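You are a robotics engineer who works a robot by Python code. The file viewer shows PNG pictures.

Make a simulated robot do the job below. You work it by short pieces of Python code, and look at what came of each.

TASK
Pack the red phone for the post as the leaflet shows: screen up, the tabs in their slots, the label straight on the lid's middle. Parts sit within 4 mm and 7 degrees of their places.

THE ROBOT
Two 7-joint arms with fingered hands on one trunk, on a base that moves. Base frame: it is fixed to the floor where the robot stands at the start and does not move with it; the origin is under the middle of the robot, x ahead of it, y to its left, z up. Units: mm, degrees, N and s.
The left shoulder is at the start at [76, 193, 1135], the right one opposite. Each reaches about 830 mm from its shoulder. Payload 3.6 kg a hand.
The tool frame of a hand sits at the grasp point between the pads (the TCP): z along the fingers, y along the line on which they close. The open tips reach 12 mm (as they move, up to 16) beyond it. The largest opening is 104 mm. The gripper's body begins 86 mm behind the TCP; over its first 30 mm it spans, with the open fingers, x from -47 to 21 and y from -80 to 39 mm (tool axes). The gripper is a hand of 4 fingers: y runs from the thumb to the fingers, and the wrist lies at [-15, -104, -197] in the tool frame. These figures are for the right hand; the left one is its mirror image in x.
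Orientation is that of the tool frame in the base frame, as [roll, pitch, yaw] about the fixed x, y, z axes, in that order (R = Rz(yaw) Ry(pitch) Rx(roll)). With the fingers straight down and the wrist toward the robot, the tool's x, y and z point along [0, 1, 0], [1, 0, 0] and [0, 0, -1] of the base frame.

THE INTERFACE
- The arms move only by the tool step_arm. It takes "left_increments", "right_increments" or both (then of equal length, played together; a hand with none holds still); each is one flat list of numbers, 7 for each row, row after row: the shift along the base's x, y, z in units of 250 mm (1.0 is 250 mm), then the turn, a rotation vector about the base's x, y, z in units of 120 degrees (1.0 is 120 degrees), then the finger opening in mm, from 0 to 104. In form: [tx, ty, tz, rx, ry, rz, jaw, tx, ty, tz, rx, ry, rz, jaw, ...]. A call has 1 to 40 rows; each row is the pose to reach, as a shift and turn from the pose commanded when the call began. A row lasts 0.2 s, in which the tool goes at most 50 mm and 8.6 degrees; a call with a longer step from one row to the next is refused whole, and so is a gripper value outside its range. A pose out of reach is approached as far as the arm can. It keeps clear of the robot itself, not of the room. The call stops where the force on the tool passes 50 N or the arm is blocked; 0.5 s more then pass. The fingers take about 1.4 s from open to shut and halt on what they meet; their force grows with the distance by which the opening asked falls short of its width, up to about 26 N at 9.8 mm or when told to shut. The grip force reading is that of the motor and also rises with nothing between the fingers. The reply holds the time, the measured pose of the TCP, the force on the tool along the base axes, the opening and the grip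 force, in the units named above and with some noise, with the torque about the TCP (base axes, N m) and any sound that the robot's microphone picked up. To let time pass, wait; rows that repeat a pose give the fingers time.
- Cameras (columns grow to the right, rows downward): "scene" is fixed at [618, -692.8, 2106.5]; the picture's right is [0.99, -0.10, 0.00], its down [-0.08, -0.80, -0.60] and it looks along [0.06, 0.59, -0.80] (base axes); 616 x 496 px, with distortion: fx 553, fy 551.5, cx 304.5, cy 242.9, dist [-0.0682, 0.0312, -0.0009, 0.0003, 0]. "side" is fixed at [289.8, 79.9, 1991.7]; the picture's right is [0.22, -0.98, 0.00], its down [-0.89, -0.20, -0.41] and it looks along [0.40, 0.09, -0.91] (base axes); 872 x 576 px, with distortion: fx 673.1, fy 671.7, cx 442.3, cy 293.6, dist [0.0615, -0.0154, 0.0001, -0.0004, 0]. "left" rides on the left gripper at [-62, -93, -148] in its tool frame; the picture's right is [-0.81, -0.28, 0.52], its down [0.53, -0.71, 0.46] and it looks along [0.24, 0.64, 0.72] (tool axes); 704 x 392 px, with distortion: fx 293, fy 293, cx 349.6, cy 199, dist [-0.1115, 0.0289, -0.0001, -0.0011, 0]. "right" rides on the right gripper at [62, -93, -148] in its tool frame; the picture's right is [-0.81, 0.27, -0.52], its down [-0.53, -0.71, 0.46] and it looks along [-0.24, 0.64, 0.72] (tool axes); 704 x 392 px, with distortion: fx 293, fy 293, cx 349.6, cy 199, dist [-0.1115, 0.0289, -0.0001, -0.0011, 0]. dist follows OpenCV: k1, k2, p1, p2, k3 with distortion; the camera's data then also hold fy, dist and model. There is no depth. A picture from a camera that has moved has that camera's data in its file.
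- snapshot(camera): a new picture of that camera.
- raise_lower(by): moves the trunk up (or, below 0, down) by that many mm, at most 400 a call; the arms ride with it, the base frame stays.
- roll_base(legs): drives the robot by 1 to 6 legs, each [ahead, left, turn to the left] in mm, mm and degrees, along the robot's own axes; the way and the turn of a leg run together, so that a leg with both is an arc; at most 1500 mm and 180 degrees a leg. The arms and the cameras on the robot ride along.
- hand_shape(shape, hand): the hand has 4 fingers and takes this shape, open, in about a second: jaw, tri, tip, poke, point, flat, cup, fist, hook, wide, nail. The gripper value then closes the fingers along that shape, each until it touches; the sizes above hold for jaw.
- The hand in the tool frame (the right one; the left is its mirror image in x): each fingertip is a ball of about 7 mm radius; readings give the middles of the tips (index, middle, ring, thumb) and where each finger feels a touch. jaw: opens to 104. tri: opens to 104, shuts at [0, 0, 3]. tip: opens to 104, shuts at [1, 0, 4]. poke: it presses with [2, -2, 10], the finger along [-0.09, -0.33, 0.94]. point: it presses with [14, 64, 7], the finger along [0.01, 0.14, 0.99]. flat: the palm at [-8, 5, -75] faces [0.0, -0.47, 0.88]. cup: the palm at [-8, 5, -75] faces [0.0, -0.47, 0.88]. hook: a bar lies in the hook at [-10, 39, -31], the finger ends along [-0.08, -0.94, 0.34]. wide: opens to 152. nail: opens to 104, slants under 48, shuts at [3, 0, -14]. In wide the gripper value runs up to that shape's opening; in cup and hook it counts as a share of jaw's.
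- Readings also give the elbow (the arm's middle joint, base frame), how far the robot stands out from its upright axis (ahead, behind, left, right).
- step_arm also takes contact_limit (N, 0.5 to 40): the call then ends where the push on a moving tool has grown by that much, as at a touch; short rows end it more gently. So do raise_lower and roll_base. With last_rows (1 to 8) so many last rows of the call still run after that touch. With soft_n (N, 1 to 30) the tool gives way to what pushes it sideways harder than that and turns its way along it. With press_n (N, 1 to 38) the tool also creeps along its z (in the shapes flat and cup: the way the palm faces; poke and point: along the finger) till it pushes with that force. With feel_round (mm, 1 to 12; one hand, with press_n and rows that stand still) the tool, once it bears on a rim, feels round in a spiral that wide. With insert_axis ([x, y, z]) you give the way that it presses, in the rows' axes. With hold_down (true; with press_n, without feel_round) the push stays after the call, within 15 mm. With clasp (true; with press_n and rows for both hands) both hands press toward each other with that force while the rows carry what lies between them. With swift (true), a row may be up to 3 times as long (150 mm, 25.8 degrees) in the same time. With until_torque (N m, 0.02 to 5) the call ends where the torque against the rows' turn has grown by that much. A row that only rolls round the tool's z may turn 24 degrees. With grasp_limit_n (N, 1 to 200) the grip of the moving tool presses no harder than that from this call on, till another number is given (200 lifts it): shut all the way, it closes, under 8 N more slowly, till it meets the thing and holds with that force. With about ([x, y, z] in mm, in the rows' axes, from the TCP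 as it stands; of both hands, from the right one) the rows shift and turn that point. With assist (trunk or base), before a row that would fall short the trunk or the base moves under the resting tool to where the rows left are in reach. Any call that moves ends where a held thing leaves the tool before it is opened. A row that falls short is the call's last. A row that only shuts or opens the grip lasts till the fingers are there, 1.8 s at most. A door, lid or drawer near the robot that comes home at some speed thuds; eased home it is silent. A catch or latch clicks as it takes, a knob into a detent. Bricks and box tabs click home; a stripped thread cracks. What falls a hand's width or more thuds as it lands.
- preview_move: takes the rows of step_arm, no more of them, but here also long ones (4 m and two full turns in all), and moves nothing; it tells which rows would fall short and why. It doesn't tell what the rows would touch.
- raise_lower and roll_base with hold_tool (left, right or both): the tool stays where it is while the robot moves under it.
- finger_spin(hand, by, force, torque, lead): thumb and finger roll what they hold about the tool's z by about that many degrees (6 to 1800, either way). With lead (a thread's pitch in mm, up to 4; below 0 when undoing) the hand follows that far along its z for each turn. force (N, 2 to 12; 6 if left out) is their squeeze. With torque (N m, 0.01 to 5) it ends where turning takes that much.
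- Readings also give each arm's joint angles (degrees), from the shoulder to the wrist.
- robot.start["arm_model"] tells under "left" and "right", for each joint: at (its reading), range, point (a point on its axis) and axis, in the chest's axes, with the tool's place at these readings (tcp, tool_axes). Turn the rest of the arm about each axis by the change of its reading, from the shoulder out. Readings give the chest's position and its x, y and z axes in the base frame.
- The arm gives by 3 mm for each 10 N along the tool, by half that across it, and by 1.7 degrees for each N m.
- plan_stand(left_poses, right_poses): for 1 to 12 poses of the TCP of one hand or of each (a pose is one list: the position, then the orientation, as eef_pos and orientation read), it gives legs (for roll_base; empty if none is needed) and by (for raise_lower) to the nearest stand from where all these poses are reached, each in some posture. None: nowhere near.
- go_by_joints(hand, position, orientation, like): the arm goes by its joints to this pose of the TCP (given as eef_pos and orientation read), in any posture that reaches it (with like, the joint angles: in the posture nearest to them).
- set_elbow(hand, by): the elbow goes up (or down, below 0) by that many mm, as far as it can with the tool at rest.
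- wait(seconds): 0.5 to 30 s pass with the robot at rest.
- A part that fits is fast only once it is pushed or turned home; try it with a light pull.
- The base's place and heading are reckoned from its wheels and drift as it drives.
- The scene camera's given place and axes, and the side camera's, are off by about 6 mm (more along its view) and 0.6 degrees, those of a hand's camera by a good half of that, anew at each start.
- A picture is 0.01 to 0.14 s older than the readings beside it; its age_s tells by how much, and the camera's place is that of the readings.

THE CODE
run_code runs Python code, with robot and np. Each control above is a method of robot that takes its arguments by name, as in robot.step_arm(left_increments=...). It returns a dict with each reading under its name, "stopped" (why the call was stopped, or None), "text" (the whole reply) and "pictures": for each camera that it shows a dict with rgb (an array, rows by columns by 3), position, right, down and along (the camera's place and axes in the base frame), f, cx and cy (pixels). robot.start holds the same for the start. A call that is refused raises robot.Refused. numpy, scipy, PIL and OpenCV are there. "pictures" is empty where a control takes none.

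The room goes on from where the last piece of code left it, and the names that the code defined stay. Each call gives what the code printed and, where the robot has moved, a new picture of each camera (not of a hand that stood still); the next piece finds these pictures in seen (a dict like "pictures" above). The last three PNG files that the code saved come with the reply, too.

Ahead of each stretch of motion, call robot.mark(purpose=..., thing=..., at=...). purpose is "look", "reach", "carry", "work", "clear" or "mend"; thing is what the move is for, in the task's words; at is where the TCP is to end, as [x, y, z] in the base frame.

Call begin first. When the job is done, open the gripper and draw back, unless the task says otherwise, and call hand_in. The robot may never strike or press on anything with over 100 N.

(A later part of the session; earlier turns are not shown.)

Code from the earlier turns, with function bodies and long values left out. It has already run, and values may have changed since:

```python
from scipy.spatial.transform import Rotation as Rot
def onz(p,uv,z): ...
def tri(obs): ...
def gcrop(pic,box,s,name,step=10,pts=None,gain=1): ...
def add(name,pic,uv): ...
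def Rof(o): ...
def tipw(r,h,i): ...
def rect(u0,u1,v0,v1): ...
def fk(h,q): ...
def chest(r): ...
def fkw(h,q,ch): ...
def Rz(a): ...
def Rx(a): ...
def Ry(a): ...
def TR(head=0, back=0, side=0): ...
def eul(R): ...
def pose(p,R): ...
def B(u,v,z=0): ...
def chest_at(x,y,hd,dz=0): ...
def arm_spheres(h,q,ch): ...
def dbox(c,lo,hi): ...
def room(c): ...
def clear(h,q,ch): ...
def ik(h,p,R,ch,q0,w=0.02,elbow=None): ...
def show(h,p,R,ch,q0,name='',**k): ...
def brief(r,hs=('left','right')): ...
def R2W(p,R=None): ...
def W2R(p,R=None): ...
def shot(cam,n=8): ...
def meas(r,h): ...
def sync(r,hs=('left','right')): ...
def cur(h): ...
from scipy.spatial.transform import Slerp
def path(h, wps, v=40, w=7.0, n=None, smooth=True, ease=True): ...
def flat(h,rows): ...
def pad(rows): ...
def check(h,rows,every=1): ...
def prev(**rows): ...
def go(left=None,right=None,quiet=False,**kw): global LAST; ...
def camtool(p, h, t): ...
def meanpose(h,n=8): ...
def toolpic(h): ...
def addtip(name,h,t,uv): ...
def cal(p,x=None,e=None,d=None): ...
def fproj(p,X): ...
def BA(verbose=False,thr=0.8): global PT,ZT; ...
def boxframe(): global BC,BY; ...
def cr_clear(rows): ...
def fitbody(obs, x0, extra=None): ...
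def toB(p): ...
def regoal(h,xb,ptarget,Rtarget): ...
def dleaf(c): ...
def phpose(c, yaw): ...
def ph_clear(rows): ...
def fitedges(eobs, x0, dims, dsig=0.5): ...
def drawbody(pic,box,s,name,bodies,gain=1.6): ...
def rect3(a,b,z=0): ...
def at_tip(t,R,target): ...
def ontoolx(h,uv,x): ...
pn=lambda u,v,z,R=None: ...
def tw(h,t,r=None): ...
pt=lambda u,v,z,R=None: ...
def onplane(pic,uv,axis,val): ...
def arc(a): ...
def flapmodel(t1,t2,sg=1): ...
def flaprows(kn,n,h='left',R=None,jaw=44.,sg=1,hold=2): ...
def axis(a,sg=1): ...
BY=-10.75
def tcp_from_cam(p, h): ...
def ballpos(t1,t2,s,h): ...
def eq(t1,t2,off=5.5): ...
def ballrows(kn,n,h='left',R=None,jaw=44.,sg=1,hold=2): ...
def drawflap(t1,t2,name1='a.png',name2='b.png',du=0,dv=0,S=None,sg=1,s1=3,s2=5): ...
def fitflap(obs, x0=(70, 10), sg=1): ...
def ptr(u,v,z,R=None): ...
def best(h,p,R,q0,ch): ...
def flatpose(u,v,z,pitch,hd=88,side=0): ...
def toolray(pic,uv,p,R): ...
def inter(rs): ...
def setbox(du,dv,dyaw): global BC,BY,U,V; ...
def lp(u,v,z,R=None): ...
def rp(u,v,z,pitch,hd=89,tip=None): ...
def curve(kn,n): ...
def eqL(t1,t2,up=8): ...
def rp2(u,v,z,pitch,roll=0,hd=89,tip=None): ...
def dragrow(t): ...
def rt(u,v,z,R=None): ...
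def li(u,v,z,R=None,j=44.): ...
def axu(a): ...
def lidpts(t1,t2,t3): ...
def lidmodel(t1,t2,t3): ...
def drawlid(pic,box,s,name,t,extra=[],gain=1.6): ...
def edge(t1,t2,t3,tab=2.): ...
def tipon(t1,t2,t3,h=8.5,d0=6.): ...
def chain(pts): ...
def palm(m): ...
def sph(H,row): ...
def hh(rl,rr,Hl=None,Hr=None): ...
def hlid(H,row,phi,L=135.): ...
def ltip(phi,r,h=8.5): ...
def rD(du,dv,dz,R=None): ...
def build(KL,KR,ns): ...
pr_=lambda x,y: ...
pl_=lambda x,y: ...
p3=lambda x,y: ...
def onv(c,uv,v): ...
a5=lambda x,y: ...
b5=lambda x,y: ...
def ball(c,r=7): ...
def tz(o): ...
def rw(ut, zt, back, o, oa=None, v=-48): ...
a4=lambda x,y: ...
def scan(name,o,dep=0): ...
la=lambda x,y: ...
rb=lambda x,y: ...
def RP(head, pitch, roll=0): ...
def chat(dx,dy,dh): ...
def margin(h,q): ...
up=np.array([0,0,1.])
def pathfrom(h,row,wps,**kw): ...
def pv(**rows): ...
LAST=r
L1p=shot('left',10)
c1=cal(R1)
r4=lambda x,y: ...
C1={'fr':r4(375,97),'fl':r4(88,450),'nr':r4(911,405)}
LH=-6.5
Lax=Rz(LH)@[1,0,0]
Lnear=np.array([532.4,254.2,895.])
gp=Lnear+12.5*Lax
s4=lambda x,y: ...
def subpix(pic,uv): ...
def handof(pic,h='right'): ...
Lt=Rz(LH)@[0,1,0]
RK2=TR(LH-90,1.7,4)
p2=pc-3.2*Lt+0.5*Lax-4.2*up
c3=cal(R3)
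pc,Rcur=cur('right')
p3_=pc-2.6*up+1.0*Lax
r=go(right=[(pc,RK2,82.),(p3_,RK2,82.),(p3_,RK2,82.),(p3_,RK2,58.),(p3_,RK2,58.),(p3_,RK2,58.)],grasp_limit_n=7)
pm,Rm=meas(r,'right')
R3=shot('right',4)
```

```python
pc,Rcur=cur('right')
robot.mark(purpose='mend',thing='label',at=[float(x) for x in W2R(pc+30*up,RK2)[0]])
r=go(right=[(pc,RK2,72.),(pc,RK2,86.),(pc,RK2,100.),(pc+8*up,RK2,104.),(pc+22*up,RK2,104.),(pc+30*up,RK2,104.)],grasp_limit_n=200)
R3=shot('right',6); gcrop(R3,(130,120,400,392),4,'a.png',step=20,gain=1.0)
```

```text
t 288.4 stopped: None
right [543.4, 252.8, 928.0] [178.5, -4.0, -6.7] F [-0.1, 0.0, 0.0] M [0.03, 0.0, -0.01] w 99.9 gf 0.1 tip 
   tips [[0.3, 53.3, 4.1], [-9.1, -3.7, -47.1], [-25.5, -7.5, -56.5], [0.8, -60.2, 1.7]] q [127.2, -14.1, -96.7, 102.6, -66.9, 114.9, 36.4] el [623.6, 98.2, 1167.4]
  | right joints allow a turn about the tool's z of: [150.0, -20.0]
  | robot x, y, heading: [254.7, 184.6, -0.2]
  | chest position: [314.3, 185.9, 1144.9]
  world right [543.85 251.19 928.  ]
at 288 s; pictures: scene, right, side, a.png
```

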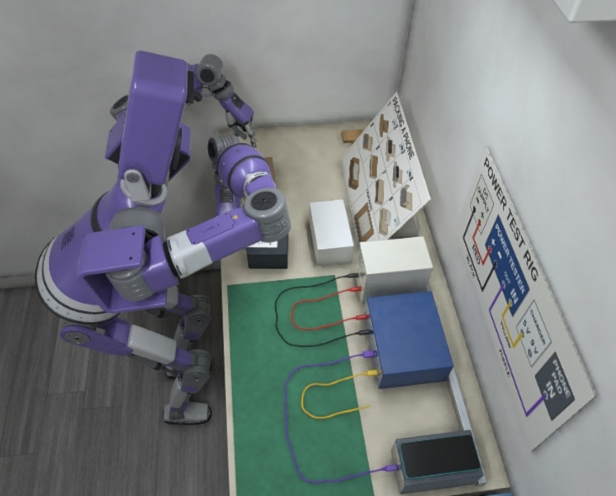

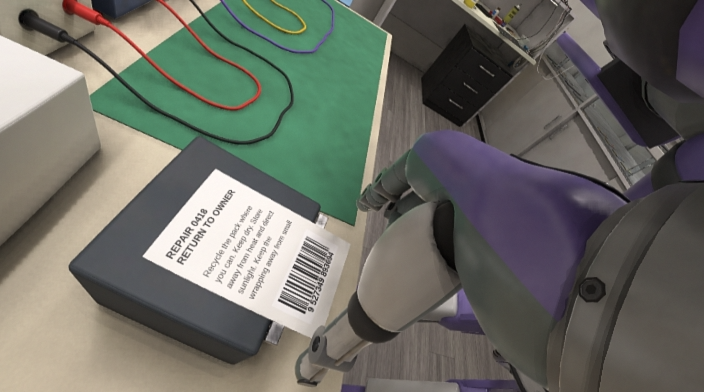

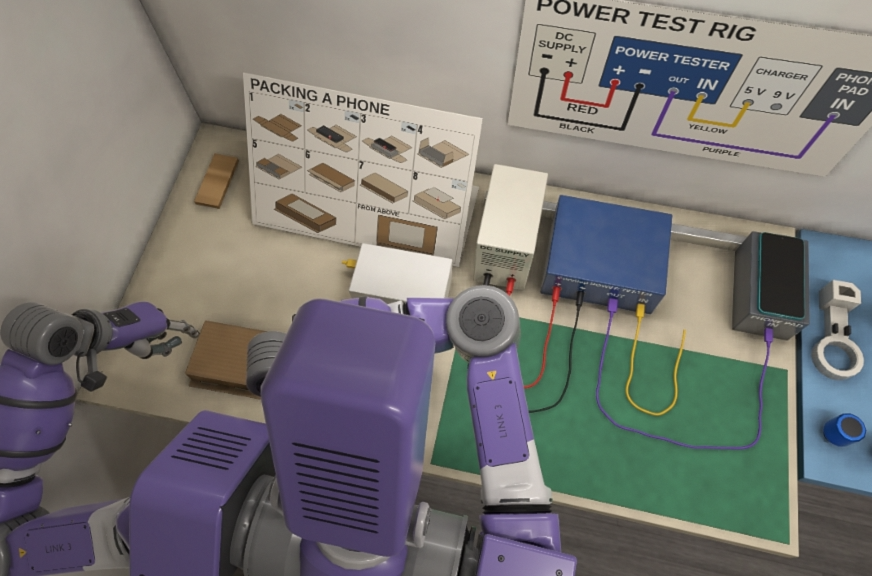

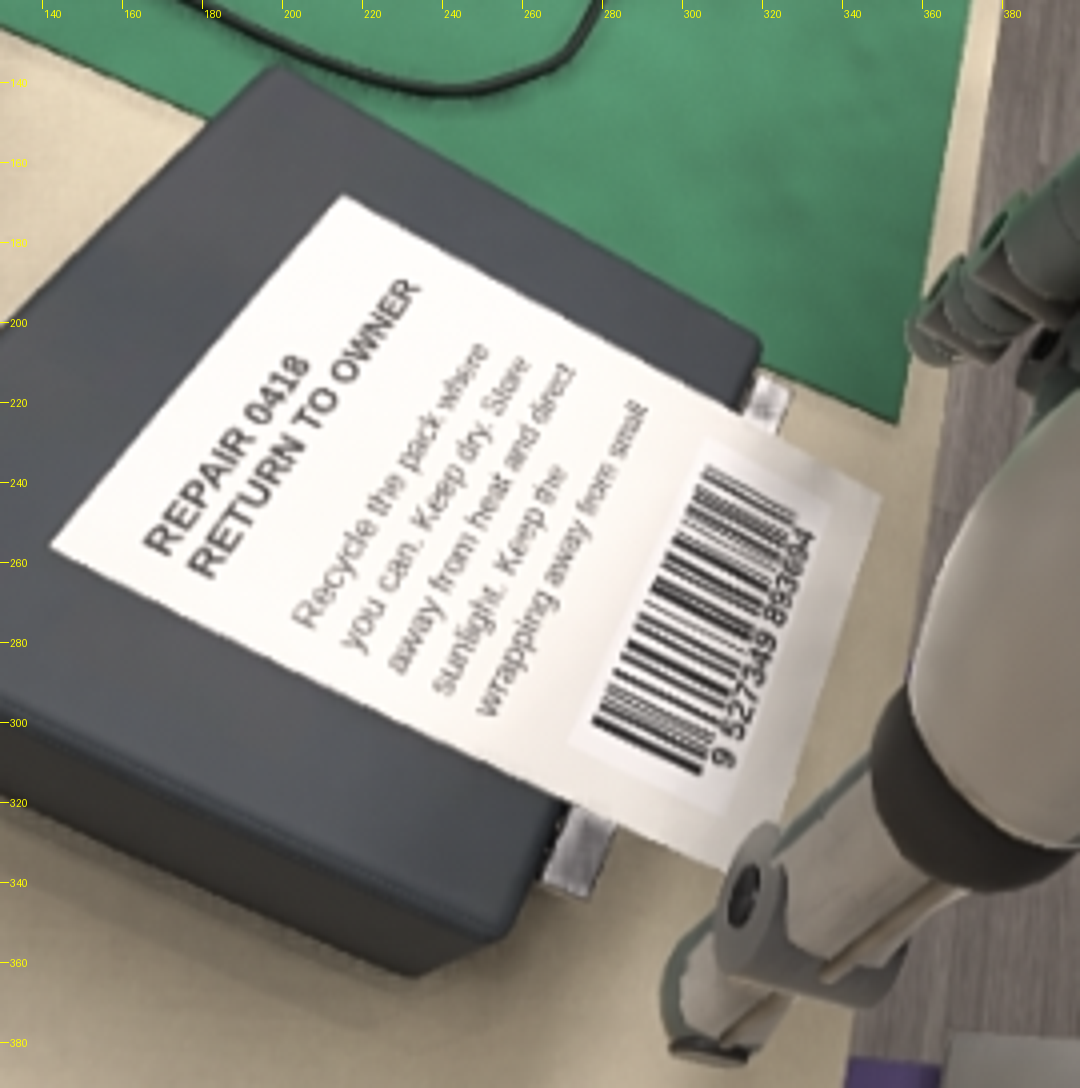

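```python
ch0=chest(LAST); qr=np.array(LAST['right_joint angles']); ql0=np.array(LAST['left_joint angles'])
def track(h,poses,ch,q,n=8):
    out=[]
    for (pa,Ra),(pb,Rb) in zip(poses[:-1],poses[1:]):
        sl=Slerp([0,1],Rot.from_matrix([Ra,Rb])); m=99;E=0;c=(999,)
        for s in np.linspace(0,1,n+1)[1:]:
            q,e=best(h,pa*(1-s)+pb*s,sl(s).as_matrix(),q,ch); m=min(m,margin(h,q)); E=max(E,e); c=min(c,clear(h,q,ch)[0])
        out.append((q.round(0).astype(int).tolist(),round(m),round(E,1),c))
    return out
for dx,dy in [(-100,0),(-140,0),(-140,40),(-180,40)]:
  for pit in (30,42):
    ch=chat(dx,dy,0); p0,R0_=cur('right'); p0=p0+[dx,dy,0]
    Rp=RP(LH,pit); pp=Lnear+15*Lax+3*up; Rl_=RP(BY+90,pit)
    o=track('right',[(p0,R0_),(pp-40*Lax,Rp),(pp,Rp),(pp+50*Lax+95*up,Rp),(B(0,-20,125),Rl_),(B(0,-38,55),Rl_)],ch,qr)
    print((dx,dy,pit)); [print('    ',x) for x in o]
  ql,el=best('left',*lp(0,45,39,TR(BY-25,0,0))[:2],ql0,ch); print('    left',ql.round(0),round(el,1),clear('left',ql,ch)[0])
```

```text
(-100, 0, 30)
     ([127, -5, -103, 123, -109, 92, 136], 9, np.float64(0.0), (80, 'h3', 'printer'))
     ([125, 0, -103, 119, -111, 91, 128], 19, np.float64(0.0), (45, 'h3', 'printer'))
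     ([137, 5, -95, 113, -97, 90, 114], 23, np.float64(0.0), (47, 'h3', 'printer'))
     ([121, -11, -90, 73, -87, 67, -8], 12, np.float64(0.0), (79, 'h3', 'printer'))
     ([110, -7, -90, 75, -97, 66, -9], 13, np.float64(0.0), (49, 'h3', 'printer'))
(-100, 0, 42)
     ([122, 1, -96, 120, -101, 90, 125], 9, np.float64(0.0), (76, 'h3', 'printer'))
     ([122, 4, -96, 115, -101, 89, 117], 24, np.float64(0.0), (45, 'h3', 'printer'))
     ([134, 7, -91, 106, -87, 90, 105], 25, np.float64(0.0), (50, 'h3', 'printer'))
     ([124, -20, -90, 60, -85, 80, -11], 3, np.float64(0.0), (94, 'h3', 'printer'))
     ([113, -16, -90, 65, -96, 78, -10], 4, np.float64(0.0), (63, 'h3', 'printer'))
    left [ -2.  61.  37. 118.  78. -66. -15.] 0.0 (47, 'el', 'wall')
(-140, 0, 30)
     ([125, -1, -102, 118, -110, 91, 127], 10, np.float64(0.0), (80, 'h3', 'printer'))
     ([124, 2, -102, 114, -112, 89, 119], 22, np.float64(0.0), (45, 'h3', 'printer'))
     ([134, 6, -94, 106, -100, 90, 106], 25, np.float64(0.0), (47, 'h3', 'printer'))
     ([121, -13, -90, 61, -83, 68, -18], 10, np.float64(0.0), (79, 'h3', 'printer'))
     ([111, -10, -90, 64, -92, 65, -19], 10, np.float64(0.0), (49, 'h3', 'printer'))
(-140, 0, 42)
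     ([125, 3, -99, 114, -99, 85, 118], 9, np.float64(0.0), (76, 'h3', 'printer'))
     ([125, 5, -99, 108, -99, 84, 110], 26, np.float64(0.0), (45, 'h3', 'printer'))
     ([133, 7, -91, 98, -88, 90, 97], 25, np.float64(0.0), (50, 'h3', 'printer'))
     ([123, -22, -90, 49, -84, 80, -21], 1, np.float64(3.8), (94, 'h3', 'printer'))
     ([114, -19, -90, 52, -93, 77, -20], 1, np.float64(2.4), (63, 'h3', 'printer'))
    left [ 15.  62.  23. 112.  76. -69. -15.] 0.0 (48, 'el', 'wall')
(-140, 40, 30)
     ([131, 4, -108, 126, -109, 85, 130], 10, np.float64(0.0), (80, 'h3', 'printer'))
     ([132, 7, -109, 121, -109, 81, 123], 19, np.float64(0.0), (45, 'h3', 'printer'))
     ([141, 13, -100, 113, -96, 83, 107], 24, np.float64(0.0), (47, 'h3', 'printer'))
     ([121, -5, -90, 72, -84, 68, -16], 18, np.float64(0.0), (79, 'h3', 'printer'))
     ([111, -2, -90, 74, -93, 65, -17], 18, np.float64(0.0), (49, 'h3', 'printer'))
(-140, 40, 42)
     ([133, 9, -106, 121, -96, 77, 119], 10, np.float64(0.0), (76, 'h3', 'printer'))
     ([133, 11, -107, 115, -95, 76, 110], 24, np.float64(0.0), (45, 'h3', 'printer'))
     ([140, 14, -99, 105, -83, 83, 96], 30, np.float64(0.0), (50, 'h3', 'printer'))
     ([123, -14, -90, 60, -84, 80, -17], 9, np.float64(0.0), (94, 'h3', 'printer'))
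     ([114, -10, -90, 65, -94, 78, -17], 10, np.float64(0.0), (63, 'h3', 'printer'))
    left [ 22.  56.  19. 118.  68. -75.  -9.] 0.0 (26, 'el', 'wall')
(-180, 40, 30)
     ([131, 7, -108, 120, -110, 82, 122], 11, np.float64(0.0), (80, 'h3', 'printer'))
     ([131, 9, -108, 114, -109, 79, 114], 25, np.float64(0.0), (45, 'h3', 'printer'))
     ([139, 13, -100, 105, -97, 83, 99], 31, np.float64(0.0), (47, 'h3', 'printer'))
     ([121, -9, -90, 58, -80, 69, -26], 14, np.float64(0.0), (79, 'h3', 'printer'))
     ([112, -6, -90, 61, -88, 66, -27], 15, np.float64(0.0), (49, 'h3', 'printer'))
(-180, 40, 42)
     ([133, 10, -107, 114, -95, 75, 111], 10, np.float64(0.0), (76, 'h3', 'printer'))
     ([133, 11, -107, 107, -94, 74, 102], 31, np.float64(0.0), (45, 'h3', 'printer'))
     ([140, 12, -100, 96, -83, 82, 88], 30, np.float64(0.0), (50, 'h3', 'printer'))
     ([123, -19, -90, 44, -82, 82, -29], 4, np.float64(0.0), (94, 'h3', 'printer'))
     ([114, -15, -90, 50, -91, 77, -27], 5, np.float64(0.0), (63, 'h3', 'printer'))
    left [ 37.  48.  12. 110.  62. -83. -14.] 0.0 (52, 'ball', 'wall')
at 288 s; pictures: none, as the robot has not moved
```

```python
RPk=RP(LH,33); pp=Lnear+15*Lax+3*up
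robot.mark(purpose='reach',thing='label',at=[float(x) for x in W2R(pp-38*Lax,RPk)[0]])
r=robot.roll_base(legs=[[-115,10,0]]); LAST=r; sync(r); brief(r)
rr=path('right',[(pp-38*Lax+2*up,RPk,38.)],v=30,w=7.8)
prev(right=rr+[(pp-15*Lax,RPk,38.),(pp,RPk,38.)])
```

```text
t 290.0 stopped: None
left [434.3, 619.9, 945.0] [-170.9, 0.1, 63.1] F [-0.3, -0.5, -0.4] M [-0.02, -0.03, 0.01] w 0.0 gf 0.0 point 
   tips [[-14.1, 63.4, -0.8], [10.0, -7.4, -57.2], [24.3, -9.6, -63.4], [-18.7, 30.5, -27.1]] q [-12.7, 56.8, 68.3, 126.8, 90.7, -93.0, -17.7] el [120.8, 667.5, 1017.5]
right [427.2, 262.8, 926.7] [178.4, -4.1, -6.7] F [1.0, 0.6, -0.3] M [-0.01, 0.03, 0.03] w 99.9 gf 0.0 tip 
   tips [[0.3, 53.3, 4.1], [-9.1, -3.7, -47.1], [-25.5, -7.5, -56.5], [0.8, -60.2, 1.7]] q [127.2, -14.1, -96.7, 102.6, -67.0, 114.9, 36.4] el [509.0, 107.0, 1163.4]
  | robot x, y, heading: [136.7, 195.6, -0.2]
  | chest position: [197.4, 197.4, 1144.8]
right rows 17 min clearance (45, 'h3', 'printer') max ik err 0.0 end q [ 128.    3. -104.  118. -107.   85.  123.] elbow [ 525.   14. 1170.]
every row is in reach
right fingertips at the last pose, as now bent (base frame): [[521.0, 257.0, 851.0], [511.0, 268.0, 927.0], [507.0, 284.0, 934.0], [581.0, 251.0, 947.0]]
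at 290 s; pictures: scene, right, left, side
```

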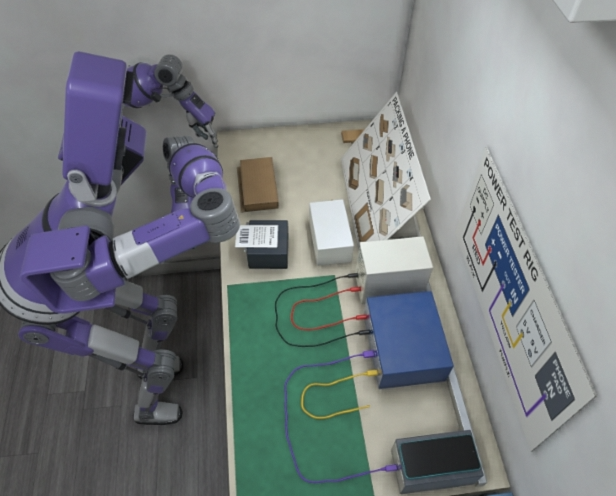

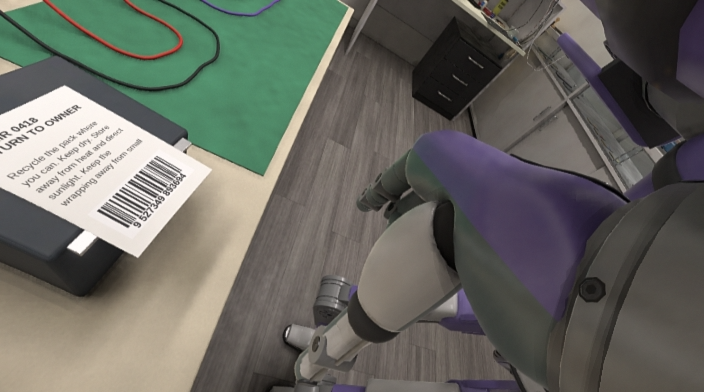

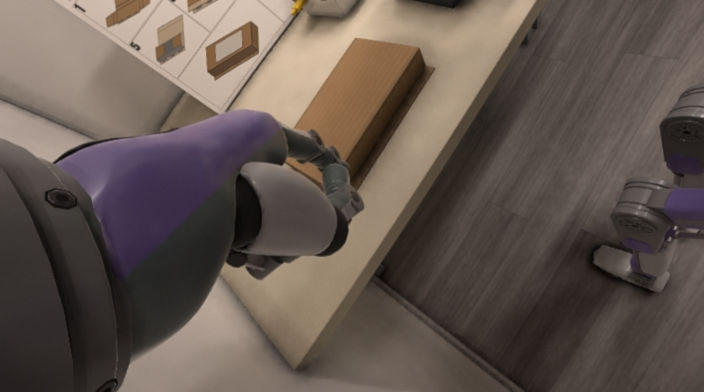

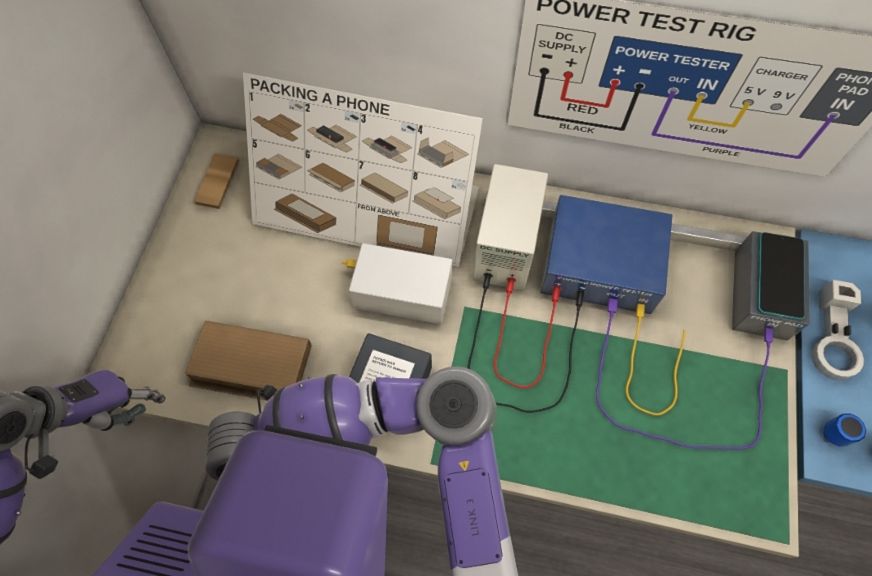

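```python
R4=shot('right',8); L4=shot('left',8); S4=shot('side',10); Sc4=shot('scene',10)
gcrop(R4,(0,60,240,300),4,'a.png',step=20,gain=1.0)
gcrop(L4,(280,20,460,200),6,'b.png',step=20,gain=1.8)
gcrop(S4,(175,305,325,405),8,'c.png',step=20,gain=1.5)
```

```text
at 290 s; pictures: a.png, b.png, c.png
```

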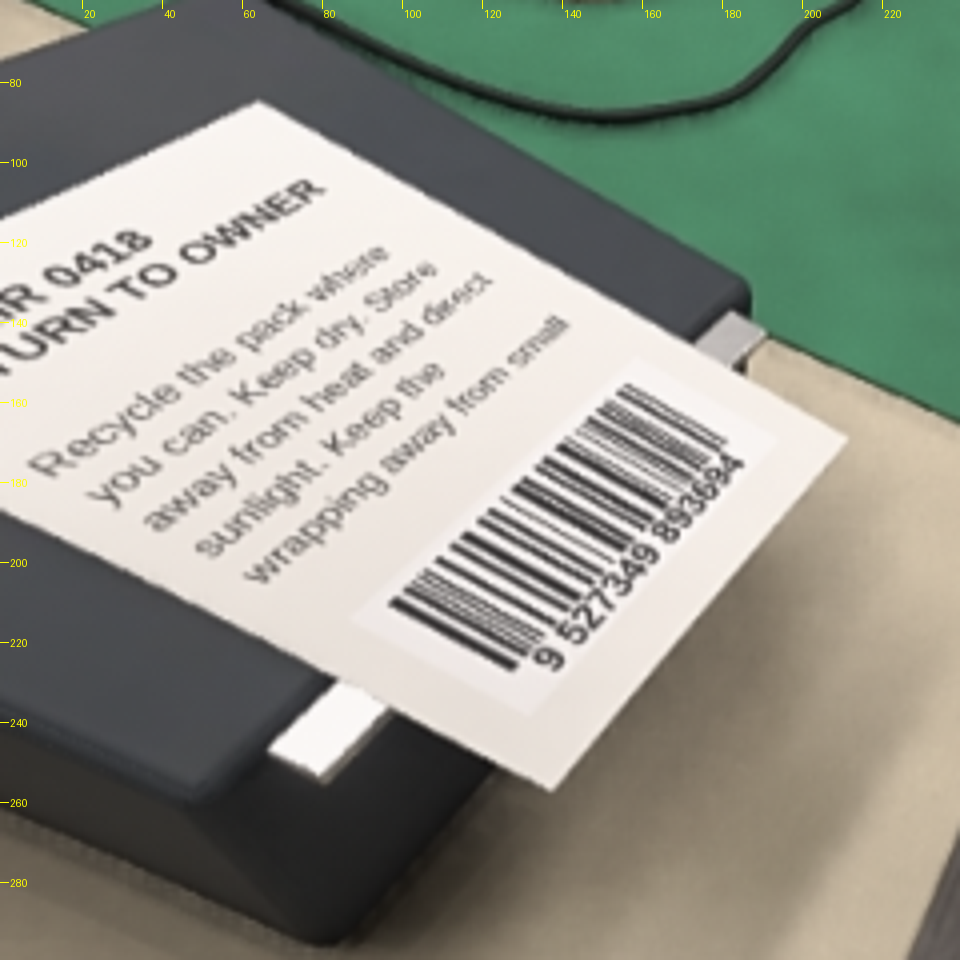

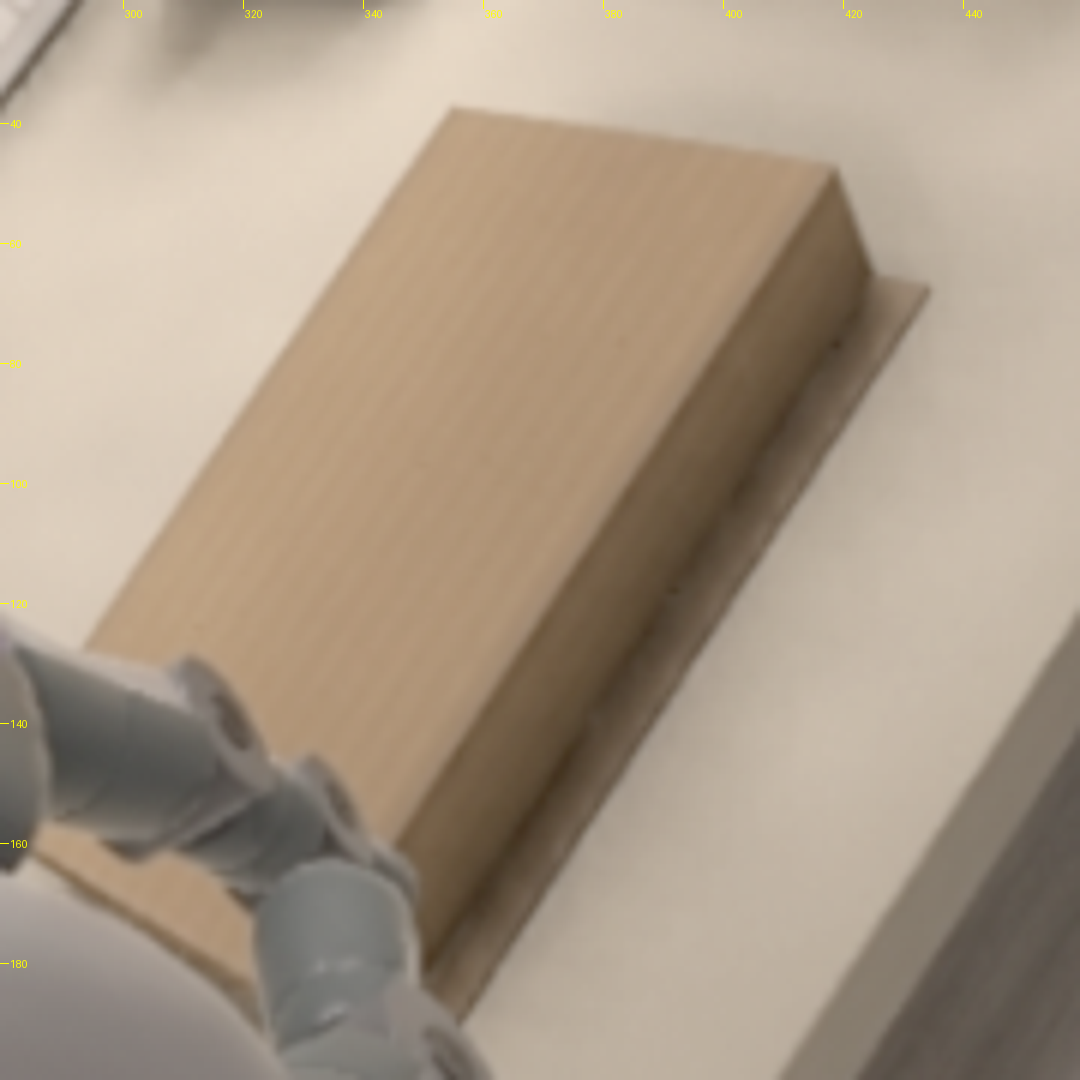

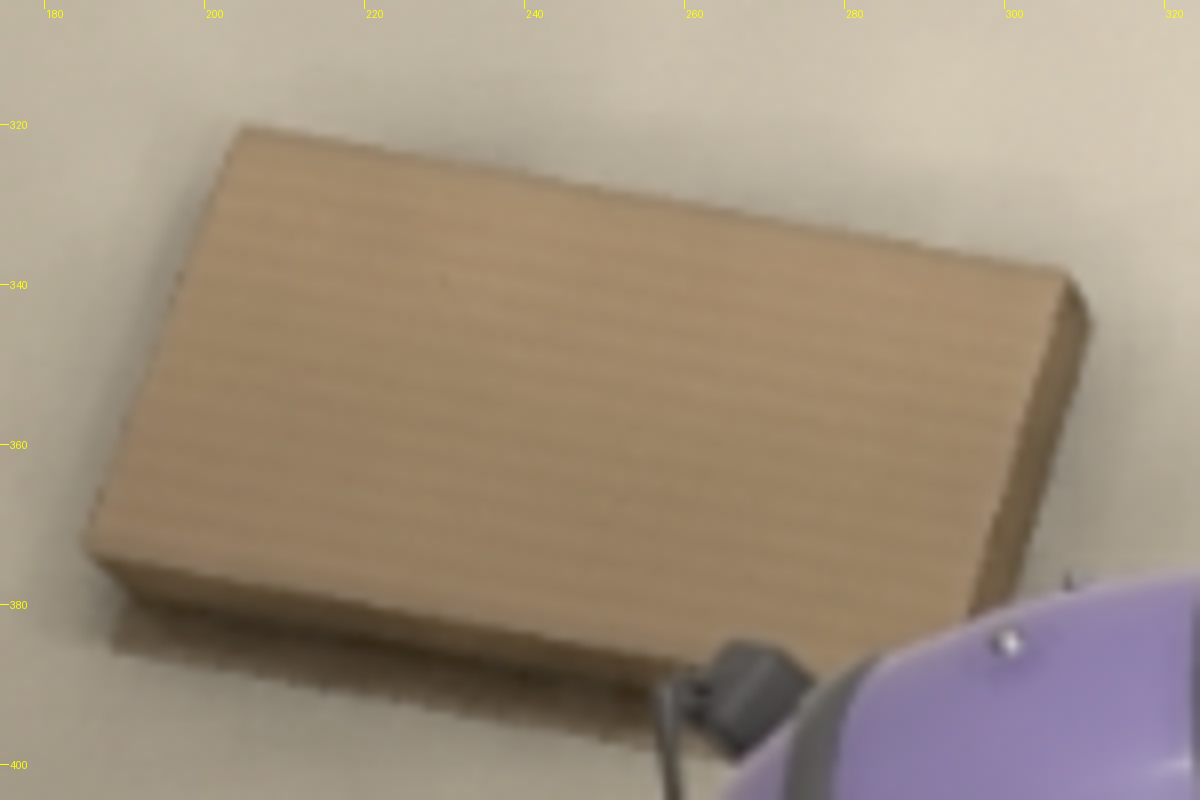

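```python
c4=cal(R4); t4=lambda x,y:(x/4-.5,60+y/4-.5)
for k,xy in {'fr':(259,99),'nr':(850,438),'nl':(551,792),'barL':(322,781),'barR':(768,332)}.items(): print(k,onz(c4,t4(*xy),895).round(1))
print('tri nr',tri([(c4,t4(850,438)),(c1,C1['nr'])]),'fr',tri([(c4,t4(259,99)),(c1,C1['fr'])]))
ZL=ZT+31
l1=cal(L1p); u4=lambda x,y:(330+x/4-.5,40+y/4-.5)
for k,xy in {'BR':(368,77),'FR':(736,157),'FL':(304,866)}.items(): print('before',k,toB(onz(l1,u4(*xy),ZL)).round(1))
l4=cal(L4); w6=lambda x,y:(280+x/6-.5,20+y/6-.5)
for k,xy in {'BR':(453,105),'FR':(835,166),'f':(395,835),'b':(85,648),'l':(140,915)}.items(): print('after',k,toB(onz(l4,w6(*xy),ZL)).round(1))
s4c=cal(S4); x8=lambda x,y:(175+x/8-.5,305+y/8-.5)
for k,xy in {'BL':(240,126),'BR':(1070,271),'FL':(83,549)}.items(): print('side',k,toB(onz(s4c,x8(*xy),ZL)).round(1))
```

```text
fr [643.5 200.7 895. ]
nr [529.2 214.2 895. ]
nl [537.6 290.2 895. ]
barL [562.4 299.5 895. ]
barR [551.8 200.2 895. ]
tri nr (array([528.8, 216.4, 896.9]), [array([-0.5,  0.8]), array([ 0.4, -0.7])]) fr (array([642.3, 202.3, 896.1]), [array([-0.6,  0.7]), array([ 0.5, -0.7])])
before BR [ 52.5 -95.3  31. ]
before FR [-50.3 -96.1  31. ]
before FL [-52.   95.5  31. ]
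after BR [ 49.  -96.9  31. ]
after FR [-53.7 -97.8  31. ]
after f [-55.5  57.3  31. ]
after b [46.2 52.4 31. ]
after l [-12.9  94.6  31. ]
side BL [47.9 97.1 31. ]
side BR [ 51.4 -95.5  31. ]
side FL [-53.7  95.4  31. ]
at 290 s; pictures: none, as the robot has not moved
```

```python
setbox(-1.3,-0.3,0.8)
Lnear=np.array([533.2,252.7,895.3]); pp=Lnear+15*Lax+3*up
rr=path('right',[(pp-32*Lax+2*up,RPk,38.)],v=30,w=7.8)
robot.mark(purpose='reach',thing='label',at=[float(x) for x in W2R(pp,RPk)[0]])
r=go(right=rr)
pm,Rm=meas(r,'right'); print([ (pm+Rm@np.array(t_)).round(1) for t_ in r['right_fingertips']])
R5=shot('right',6); gcrop(R5,(130,60,450,340),3,'a.png',step=20,gain=1.2)
```

```text
[607.11 498.95 820.8 ] 1.7000000000000008
t 293.4 stopped: None
right [516.6, 256.9, 899.8] [-122.9, 0.1, -96.2] F [0.2, -0.8, 0.3] M [0.01, -0.02, -0.05] w 36.6 gf 0.0 tip 
   tips [[0.4, 25.5, 4.0], [-9.1, -3.7, -47.1], [-25.5, -7.5, -56.5], [-0.1, -26.1, 3.2]] q [124.6, 1.4, -100.9, 121.8, -108.2, 90.6, 127.7] el [527.2, 21.7, 1152.5]
  | right joints allow a turn about the tool's z of: [60.0, -60.0]
  | robot x, y, heading: [136.2, 195.7, -0.2]
  | chest position: [197.6, 196.2, 1146.3]
  world right [517.05 255.31 899.8 ]
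[array([506.6, 256.1, 876.2]), array([480.7, 268.4, 928.5]), array([476.7, 285.3, 936.8]), array([533.8, 253.5, 920. ])]
at 293 s; pictures: scene, right, side, a.png
```

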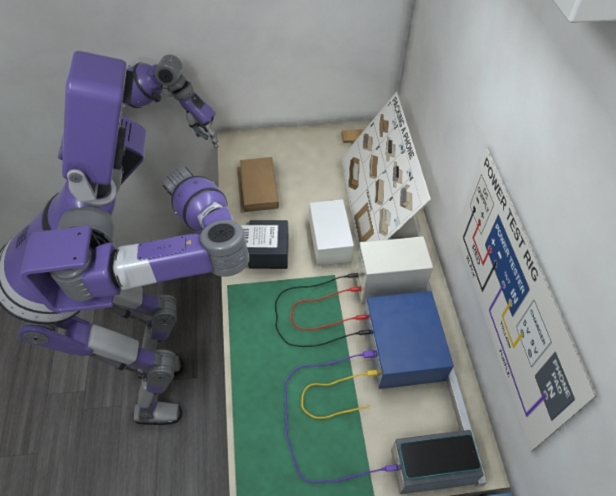

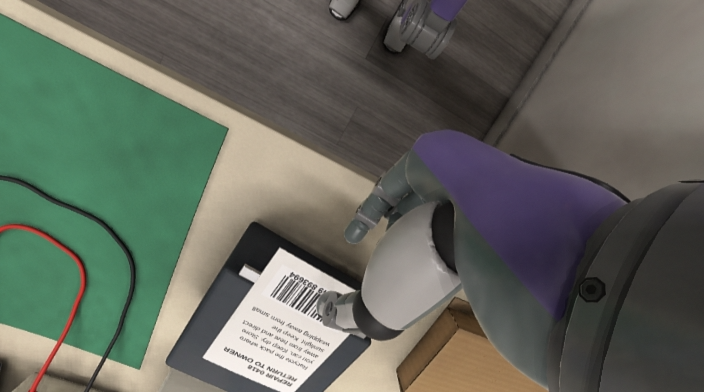

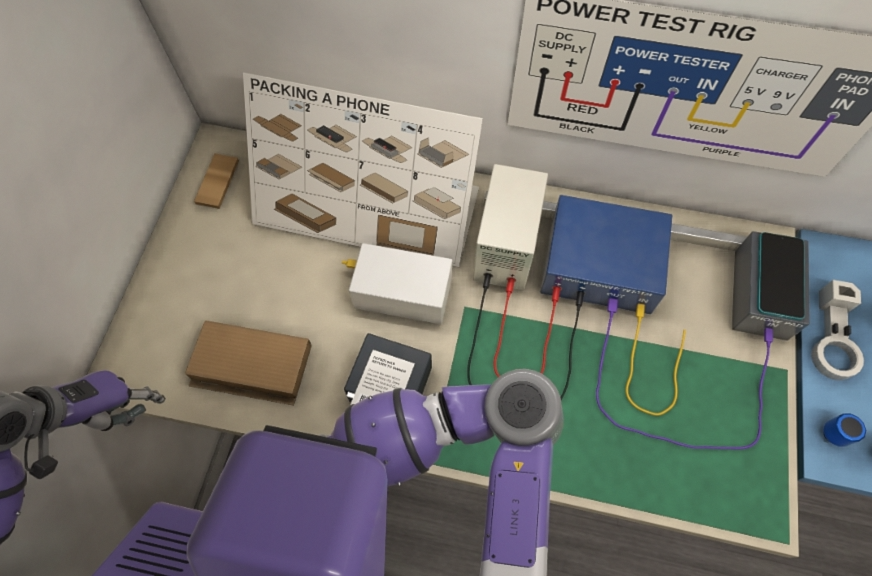

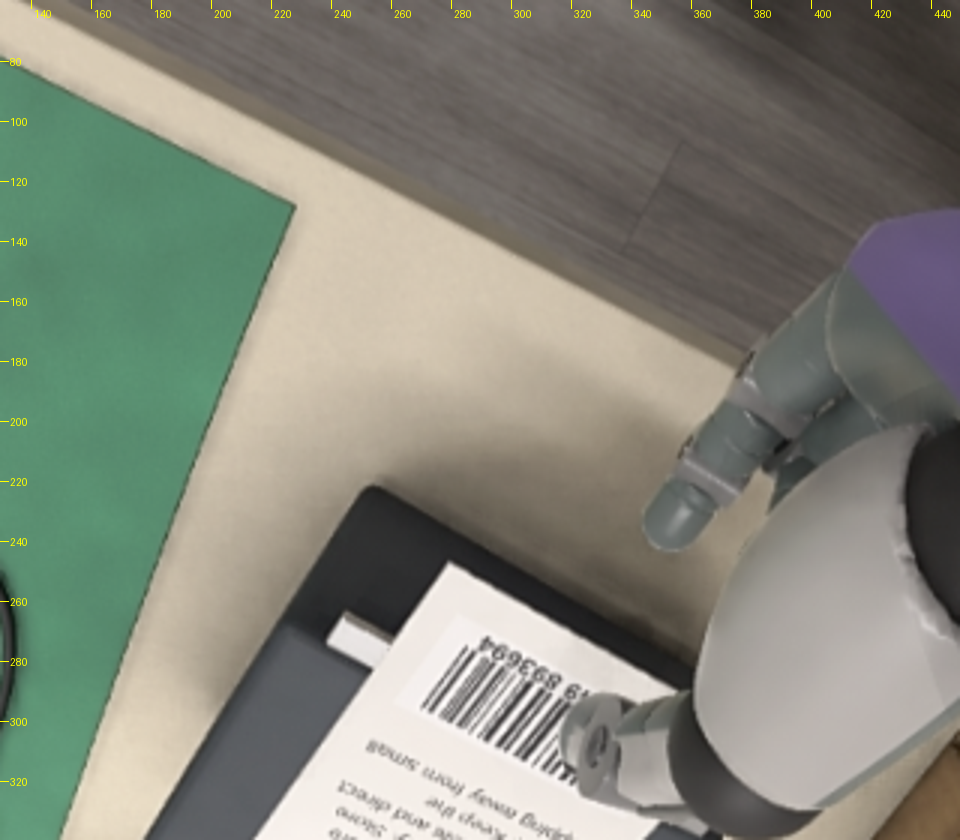

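```python
c5=cal(R5); print(onz(c5,(279.2,246.8),895.3).round(1),onz(c5,(130+670/3-.5,60+672/3-.5),895.3).round(1),tri([(c5,(279.2,246.8)),(c4,t4(850,438))]))
TK=np.array([0.6,0,4.])
pp=at_tip(TK,RPk,Lnear+15.5*Lax+2.5*up); p0=cur('right')[0]
rr=[(p0+(pp-p0)*a,RPk,o) for a,o in [(.25,38),(.6,34),(.9,30),(1,26),(1,26),(1,0),(1,0),(1,0)]]
r=go(right=rr)
print([l for l in r['text'].split('\n') if 'mean' in l])
pm,Rm=meas(r,'right'); print([ (pm+Rm@np.array(t_)).round(1) for t_ in r['right_fingertips']])
R6=shot('right',4); gcrop(R6,(160,170,440,392),4,'a.png',step=20,gain=1.0)
```

```text
[527.9 215.9 895.3] [530.5 269.6 895.3] (array([528.3, 215.5, 896.1]), [array([-1. ,  0.9]), array([0.6, 1. ])])
t 296.2 stopped: None
right [543.7, 253.3, 901.2] [-122.8, 0.2, -96.3] F [2.5, 0.7, 2.9] M [0.01, -0.07, -0.01] w 0.0 gf 26.1 tip 
   tips [[1.5, 1.4, 3.2], [-8.5, -3.7, -53.2], [-25.1, -7.0, -61.0], [0.2, -6.7, 3.1]] q [124.7, 3.9, -101.0, 118.3, -108.8, 89.0, 122.2] el [526.9, 9.6, 1153.5]
  | right_touch: [[2.7, -2.1, 1.2], -, -, [-0.7, -3.3, 4.1]]
  | right joints allow a turn about the tool's z of: [70.0, -60.0]
  | robot x, y, heading: [136.3, 195.7, -0.2]
  | chest position: [197.7, 196.2, 1146.3]
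  world right [544.15 251.69 901.2 ]
['left_mean force: [-0.09, -0.01, -0.09]', 'right_mean force: [0.54, 0.31, 1.12]']
[array([545.9, 250. , 898.3]), array([502.6, 264.7, 933.2]), array([499.7, 281.7, 940.2]), array([550.3, 250.8, 905.2])]
at 296 s; pictures: scene, right, side, a.png
```

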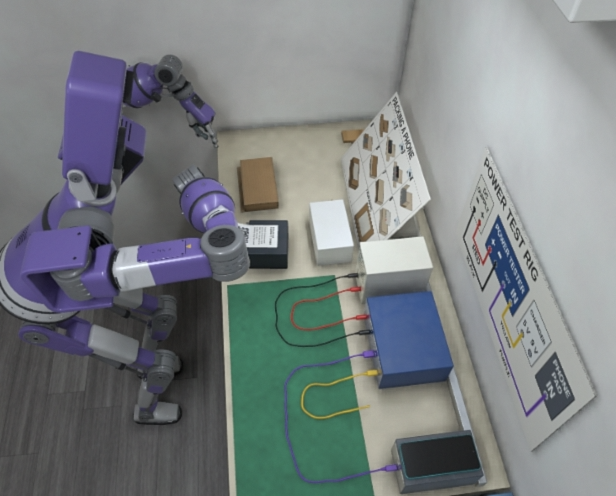

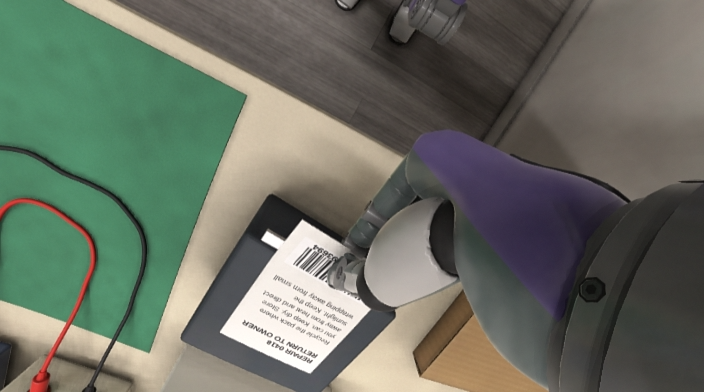

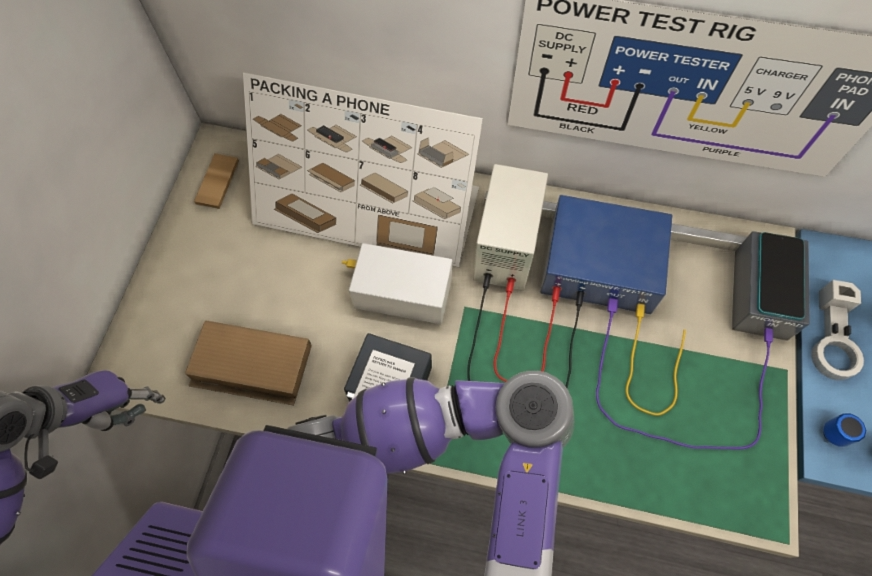

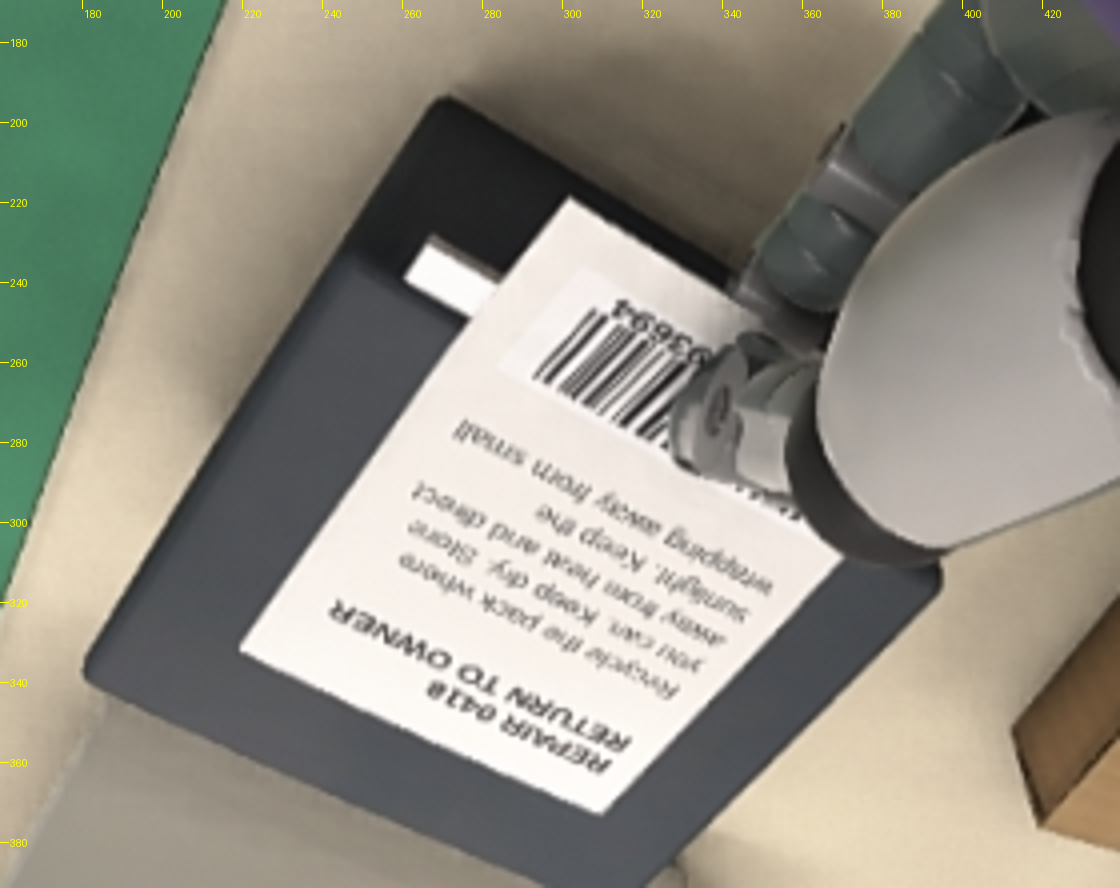

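```python
p0=cur('right')[0]
kn=np.array([(0,0),(6,14),(20,38),(38,66),(54,92),(61,116)])
rr=[(p0+a*Lax+b*up,RPk,0.) for a,b in curve(kn,10)]
robot.mark(purpose='carry',thing='label',at=[float(x) for x in W2R(rr[-1][0],RPk)[0]])
print(pv(right=rr))
r=go(right=rr,contact_limit=9)
R7=shot('right',4); gcrop(R7,(130,150,440,392),4,'a.png',step=20,gain=1.0)
```

```text
['every row is in reach']
t 301.9 stopped: None
right [605.2, 246.9, 1016.4] [-122.9, 0.1, -96.3] F [0.6, 0.3, 0.6] M [0.0, 0.02, -0.01] w 0.0 gf 25.8 tip 
   tips [[1.9, 1.7, 4.1], [-9.2, -2.8, -57.8], [-24.8, -4.4, -65.1], [0.7, -6.0, 1.8]] q [134.2, 8.8, -89.5, 108.3, -95.4, 93.3, 105.1] el [515.9, -14.9, 1212.9]
  | right_touch: [[0.6, -1.1, 2.5], -, -, [0.4, -2.3, 3.3]]
  | right joints allow a turn about the tool's z of: [90.0, -120.0]
  | robot x, y, heading: [136.2, 195.7, -0.2]
  | chest position: [196.8, 196.8, 1148.9]
  world right [ 605.64  245.23 1016.4 ]
at 302 s; pictures: scene, right, side, a.png
```

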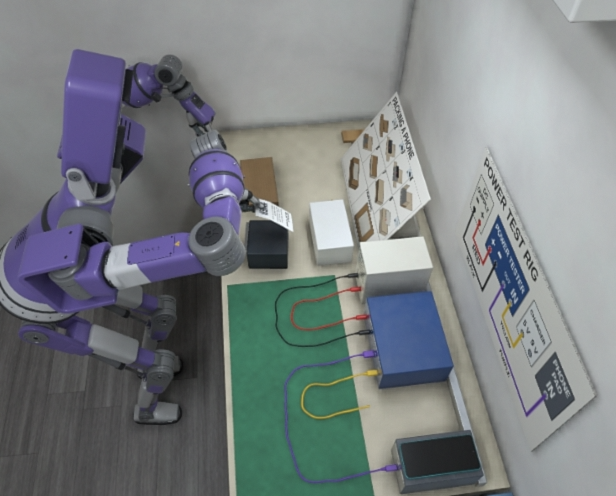

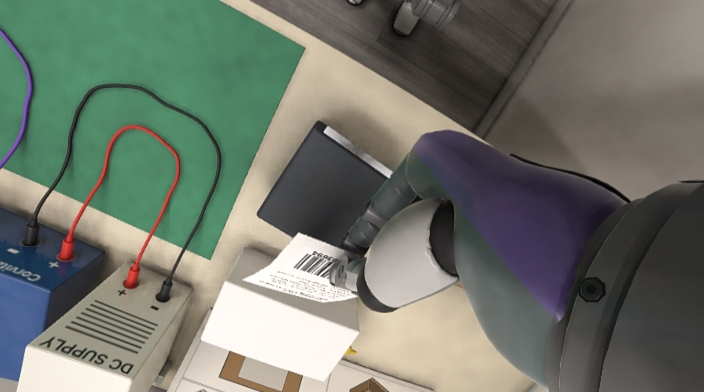

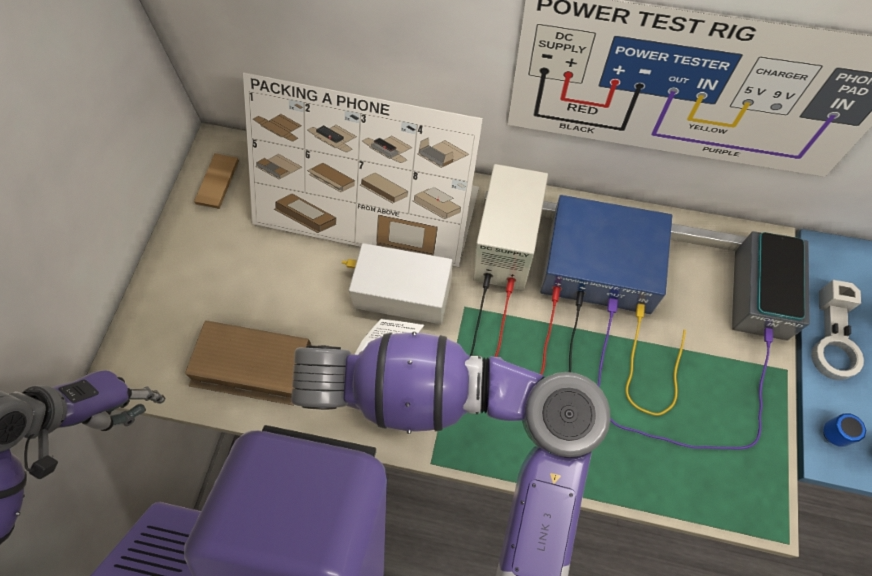

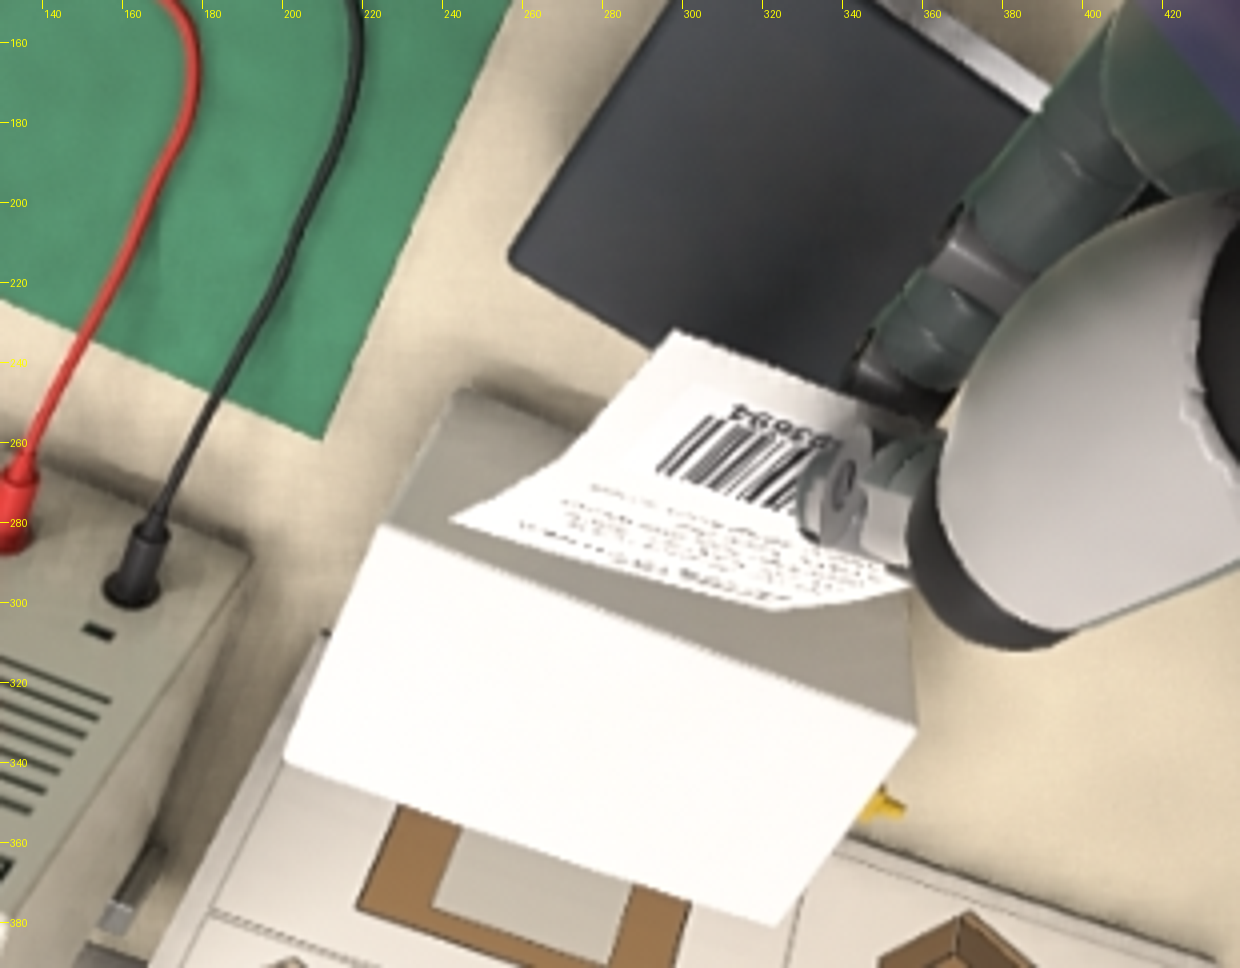

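```python
S7_=shot('side',6); Sc7=shot('scene',8)
gcrop(Sc7,(235,185,305,245),14,'a.png',step=10,gain=1.0)
gcrop(S7_,(345,305,440,365),12,'b.png',step=10,gain=1.0)
```

```text
at 302 s; pictures: a.png, b.png
```

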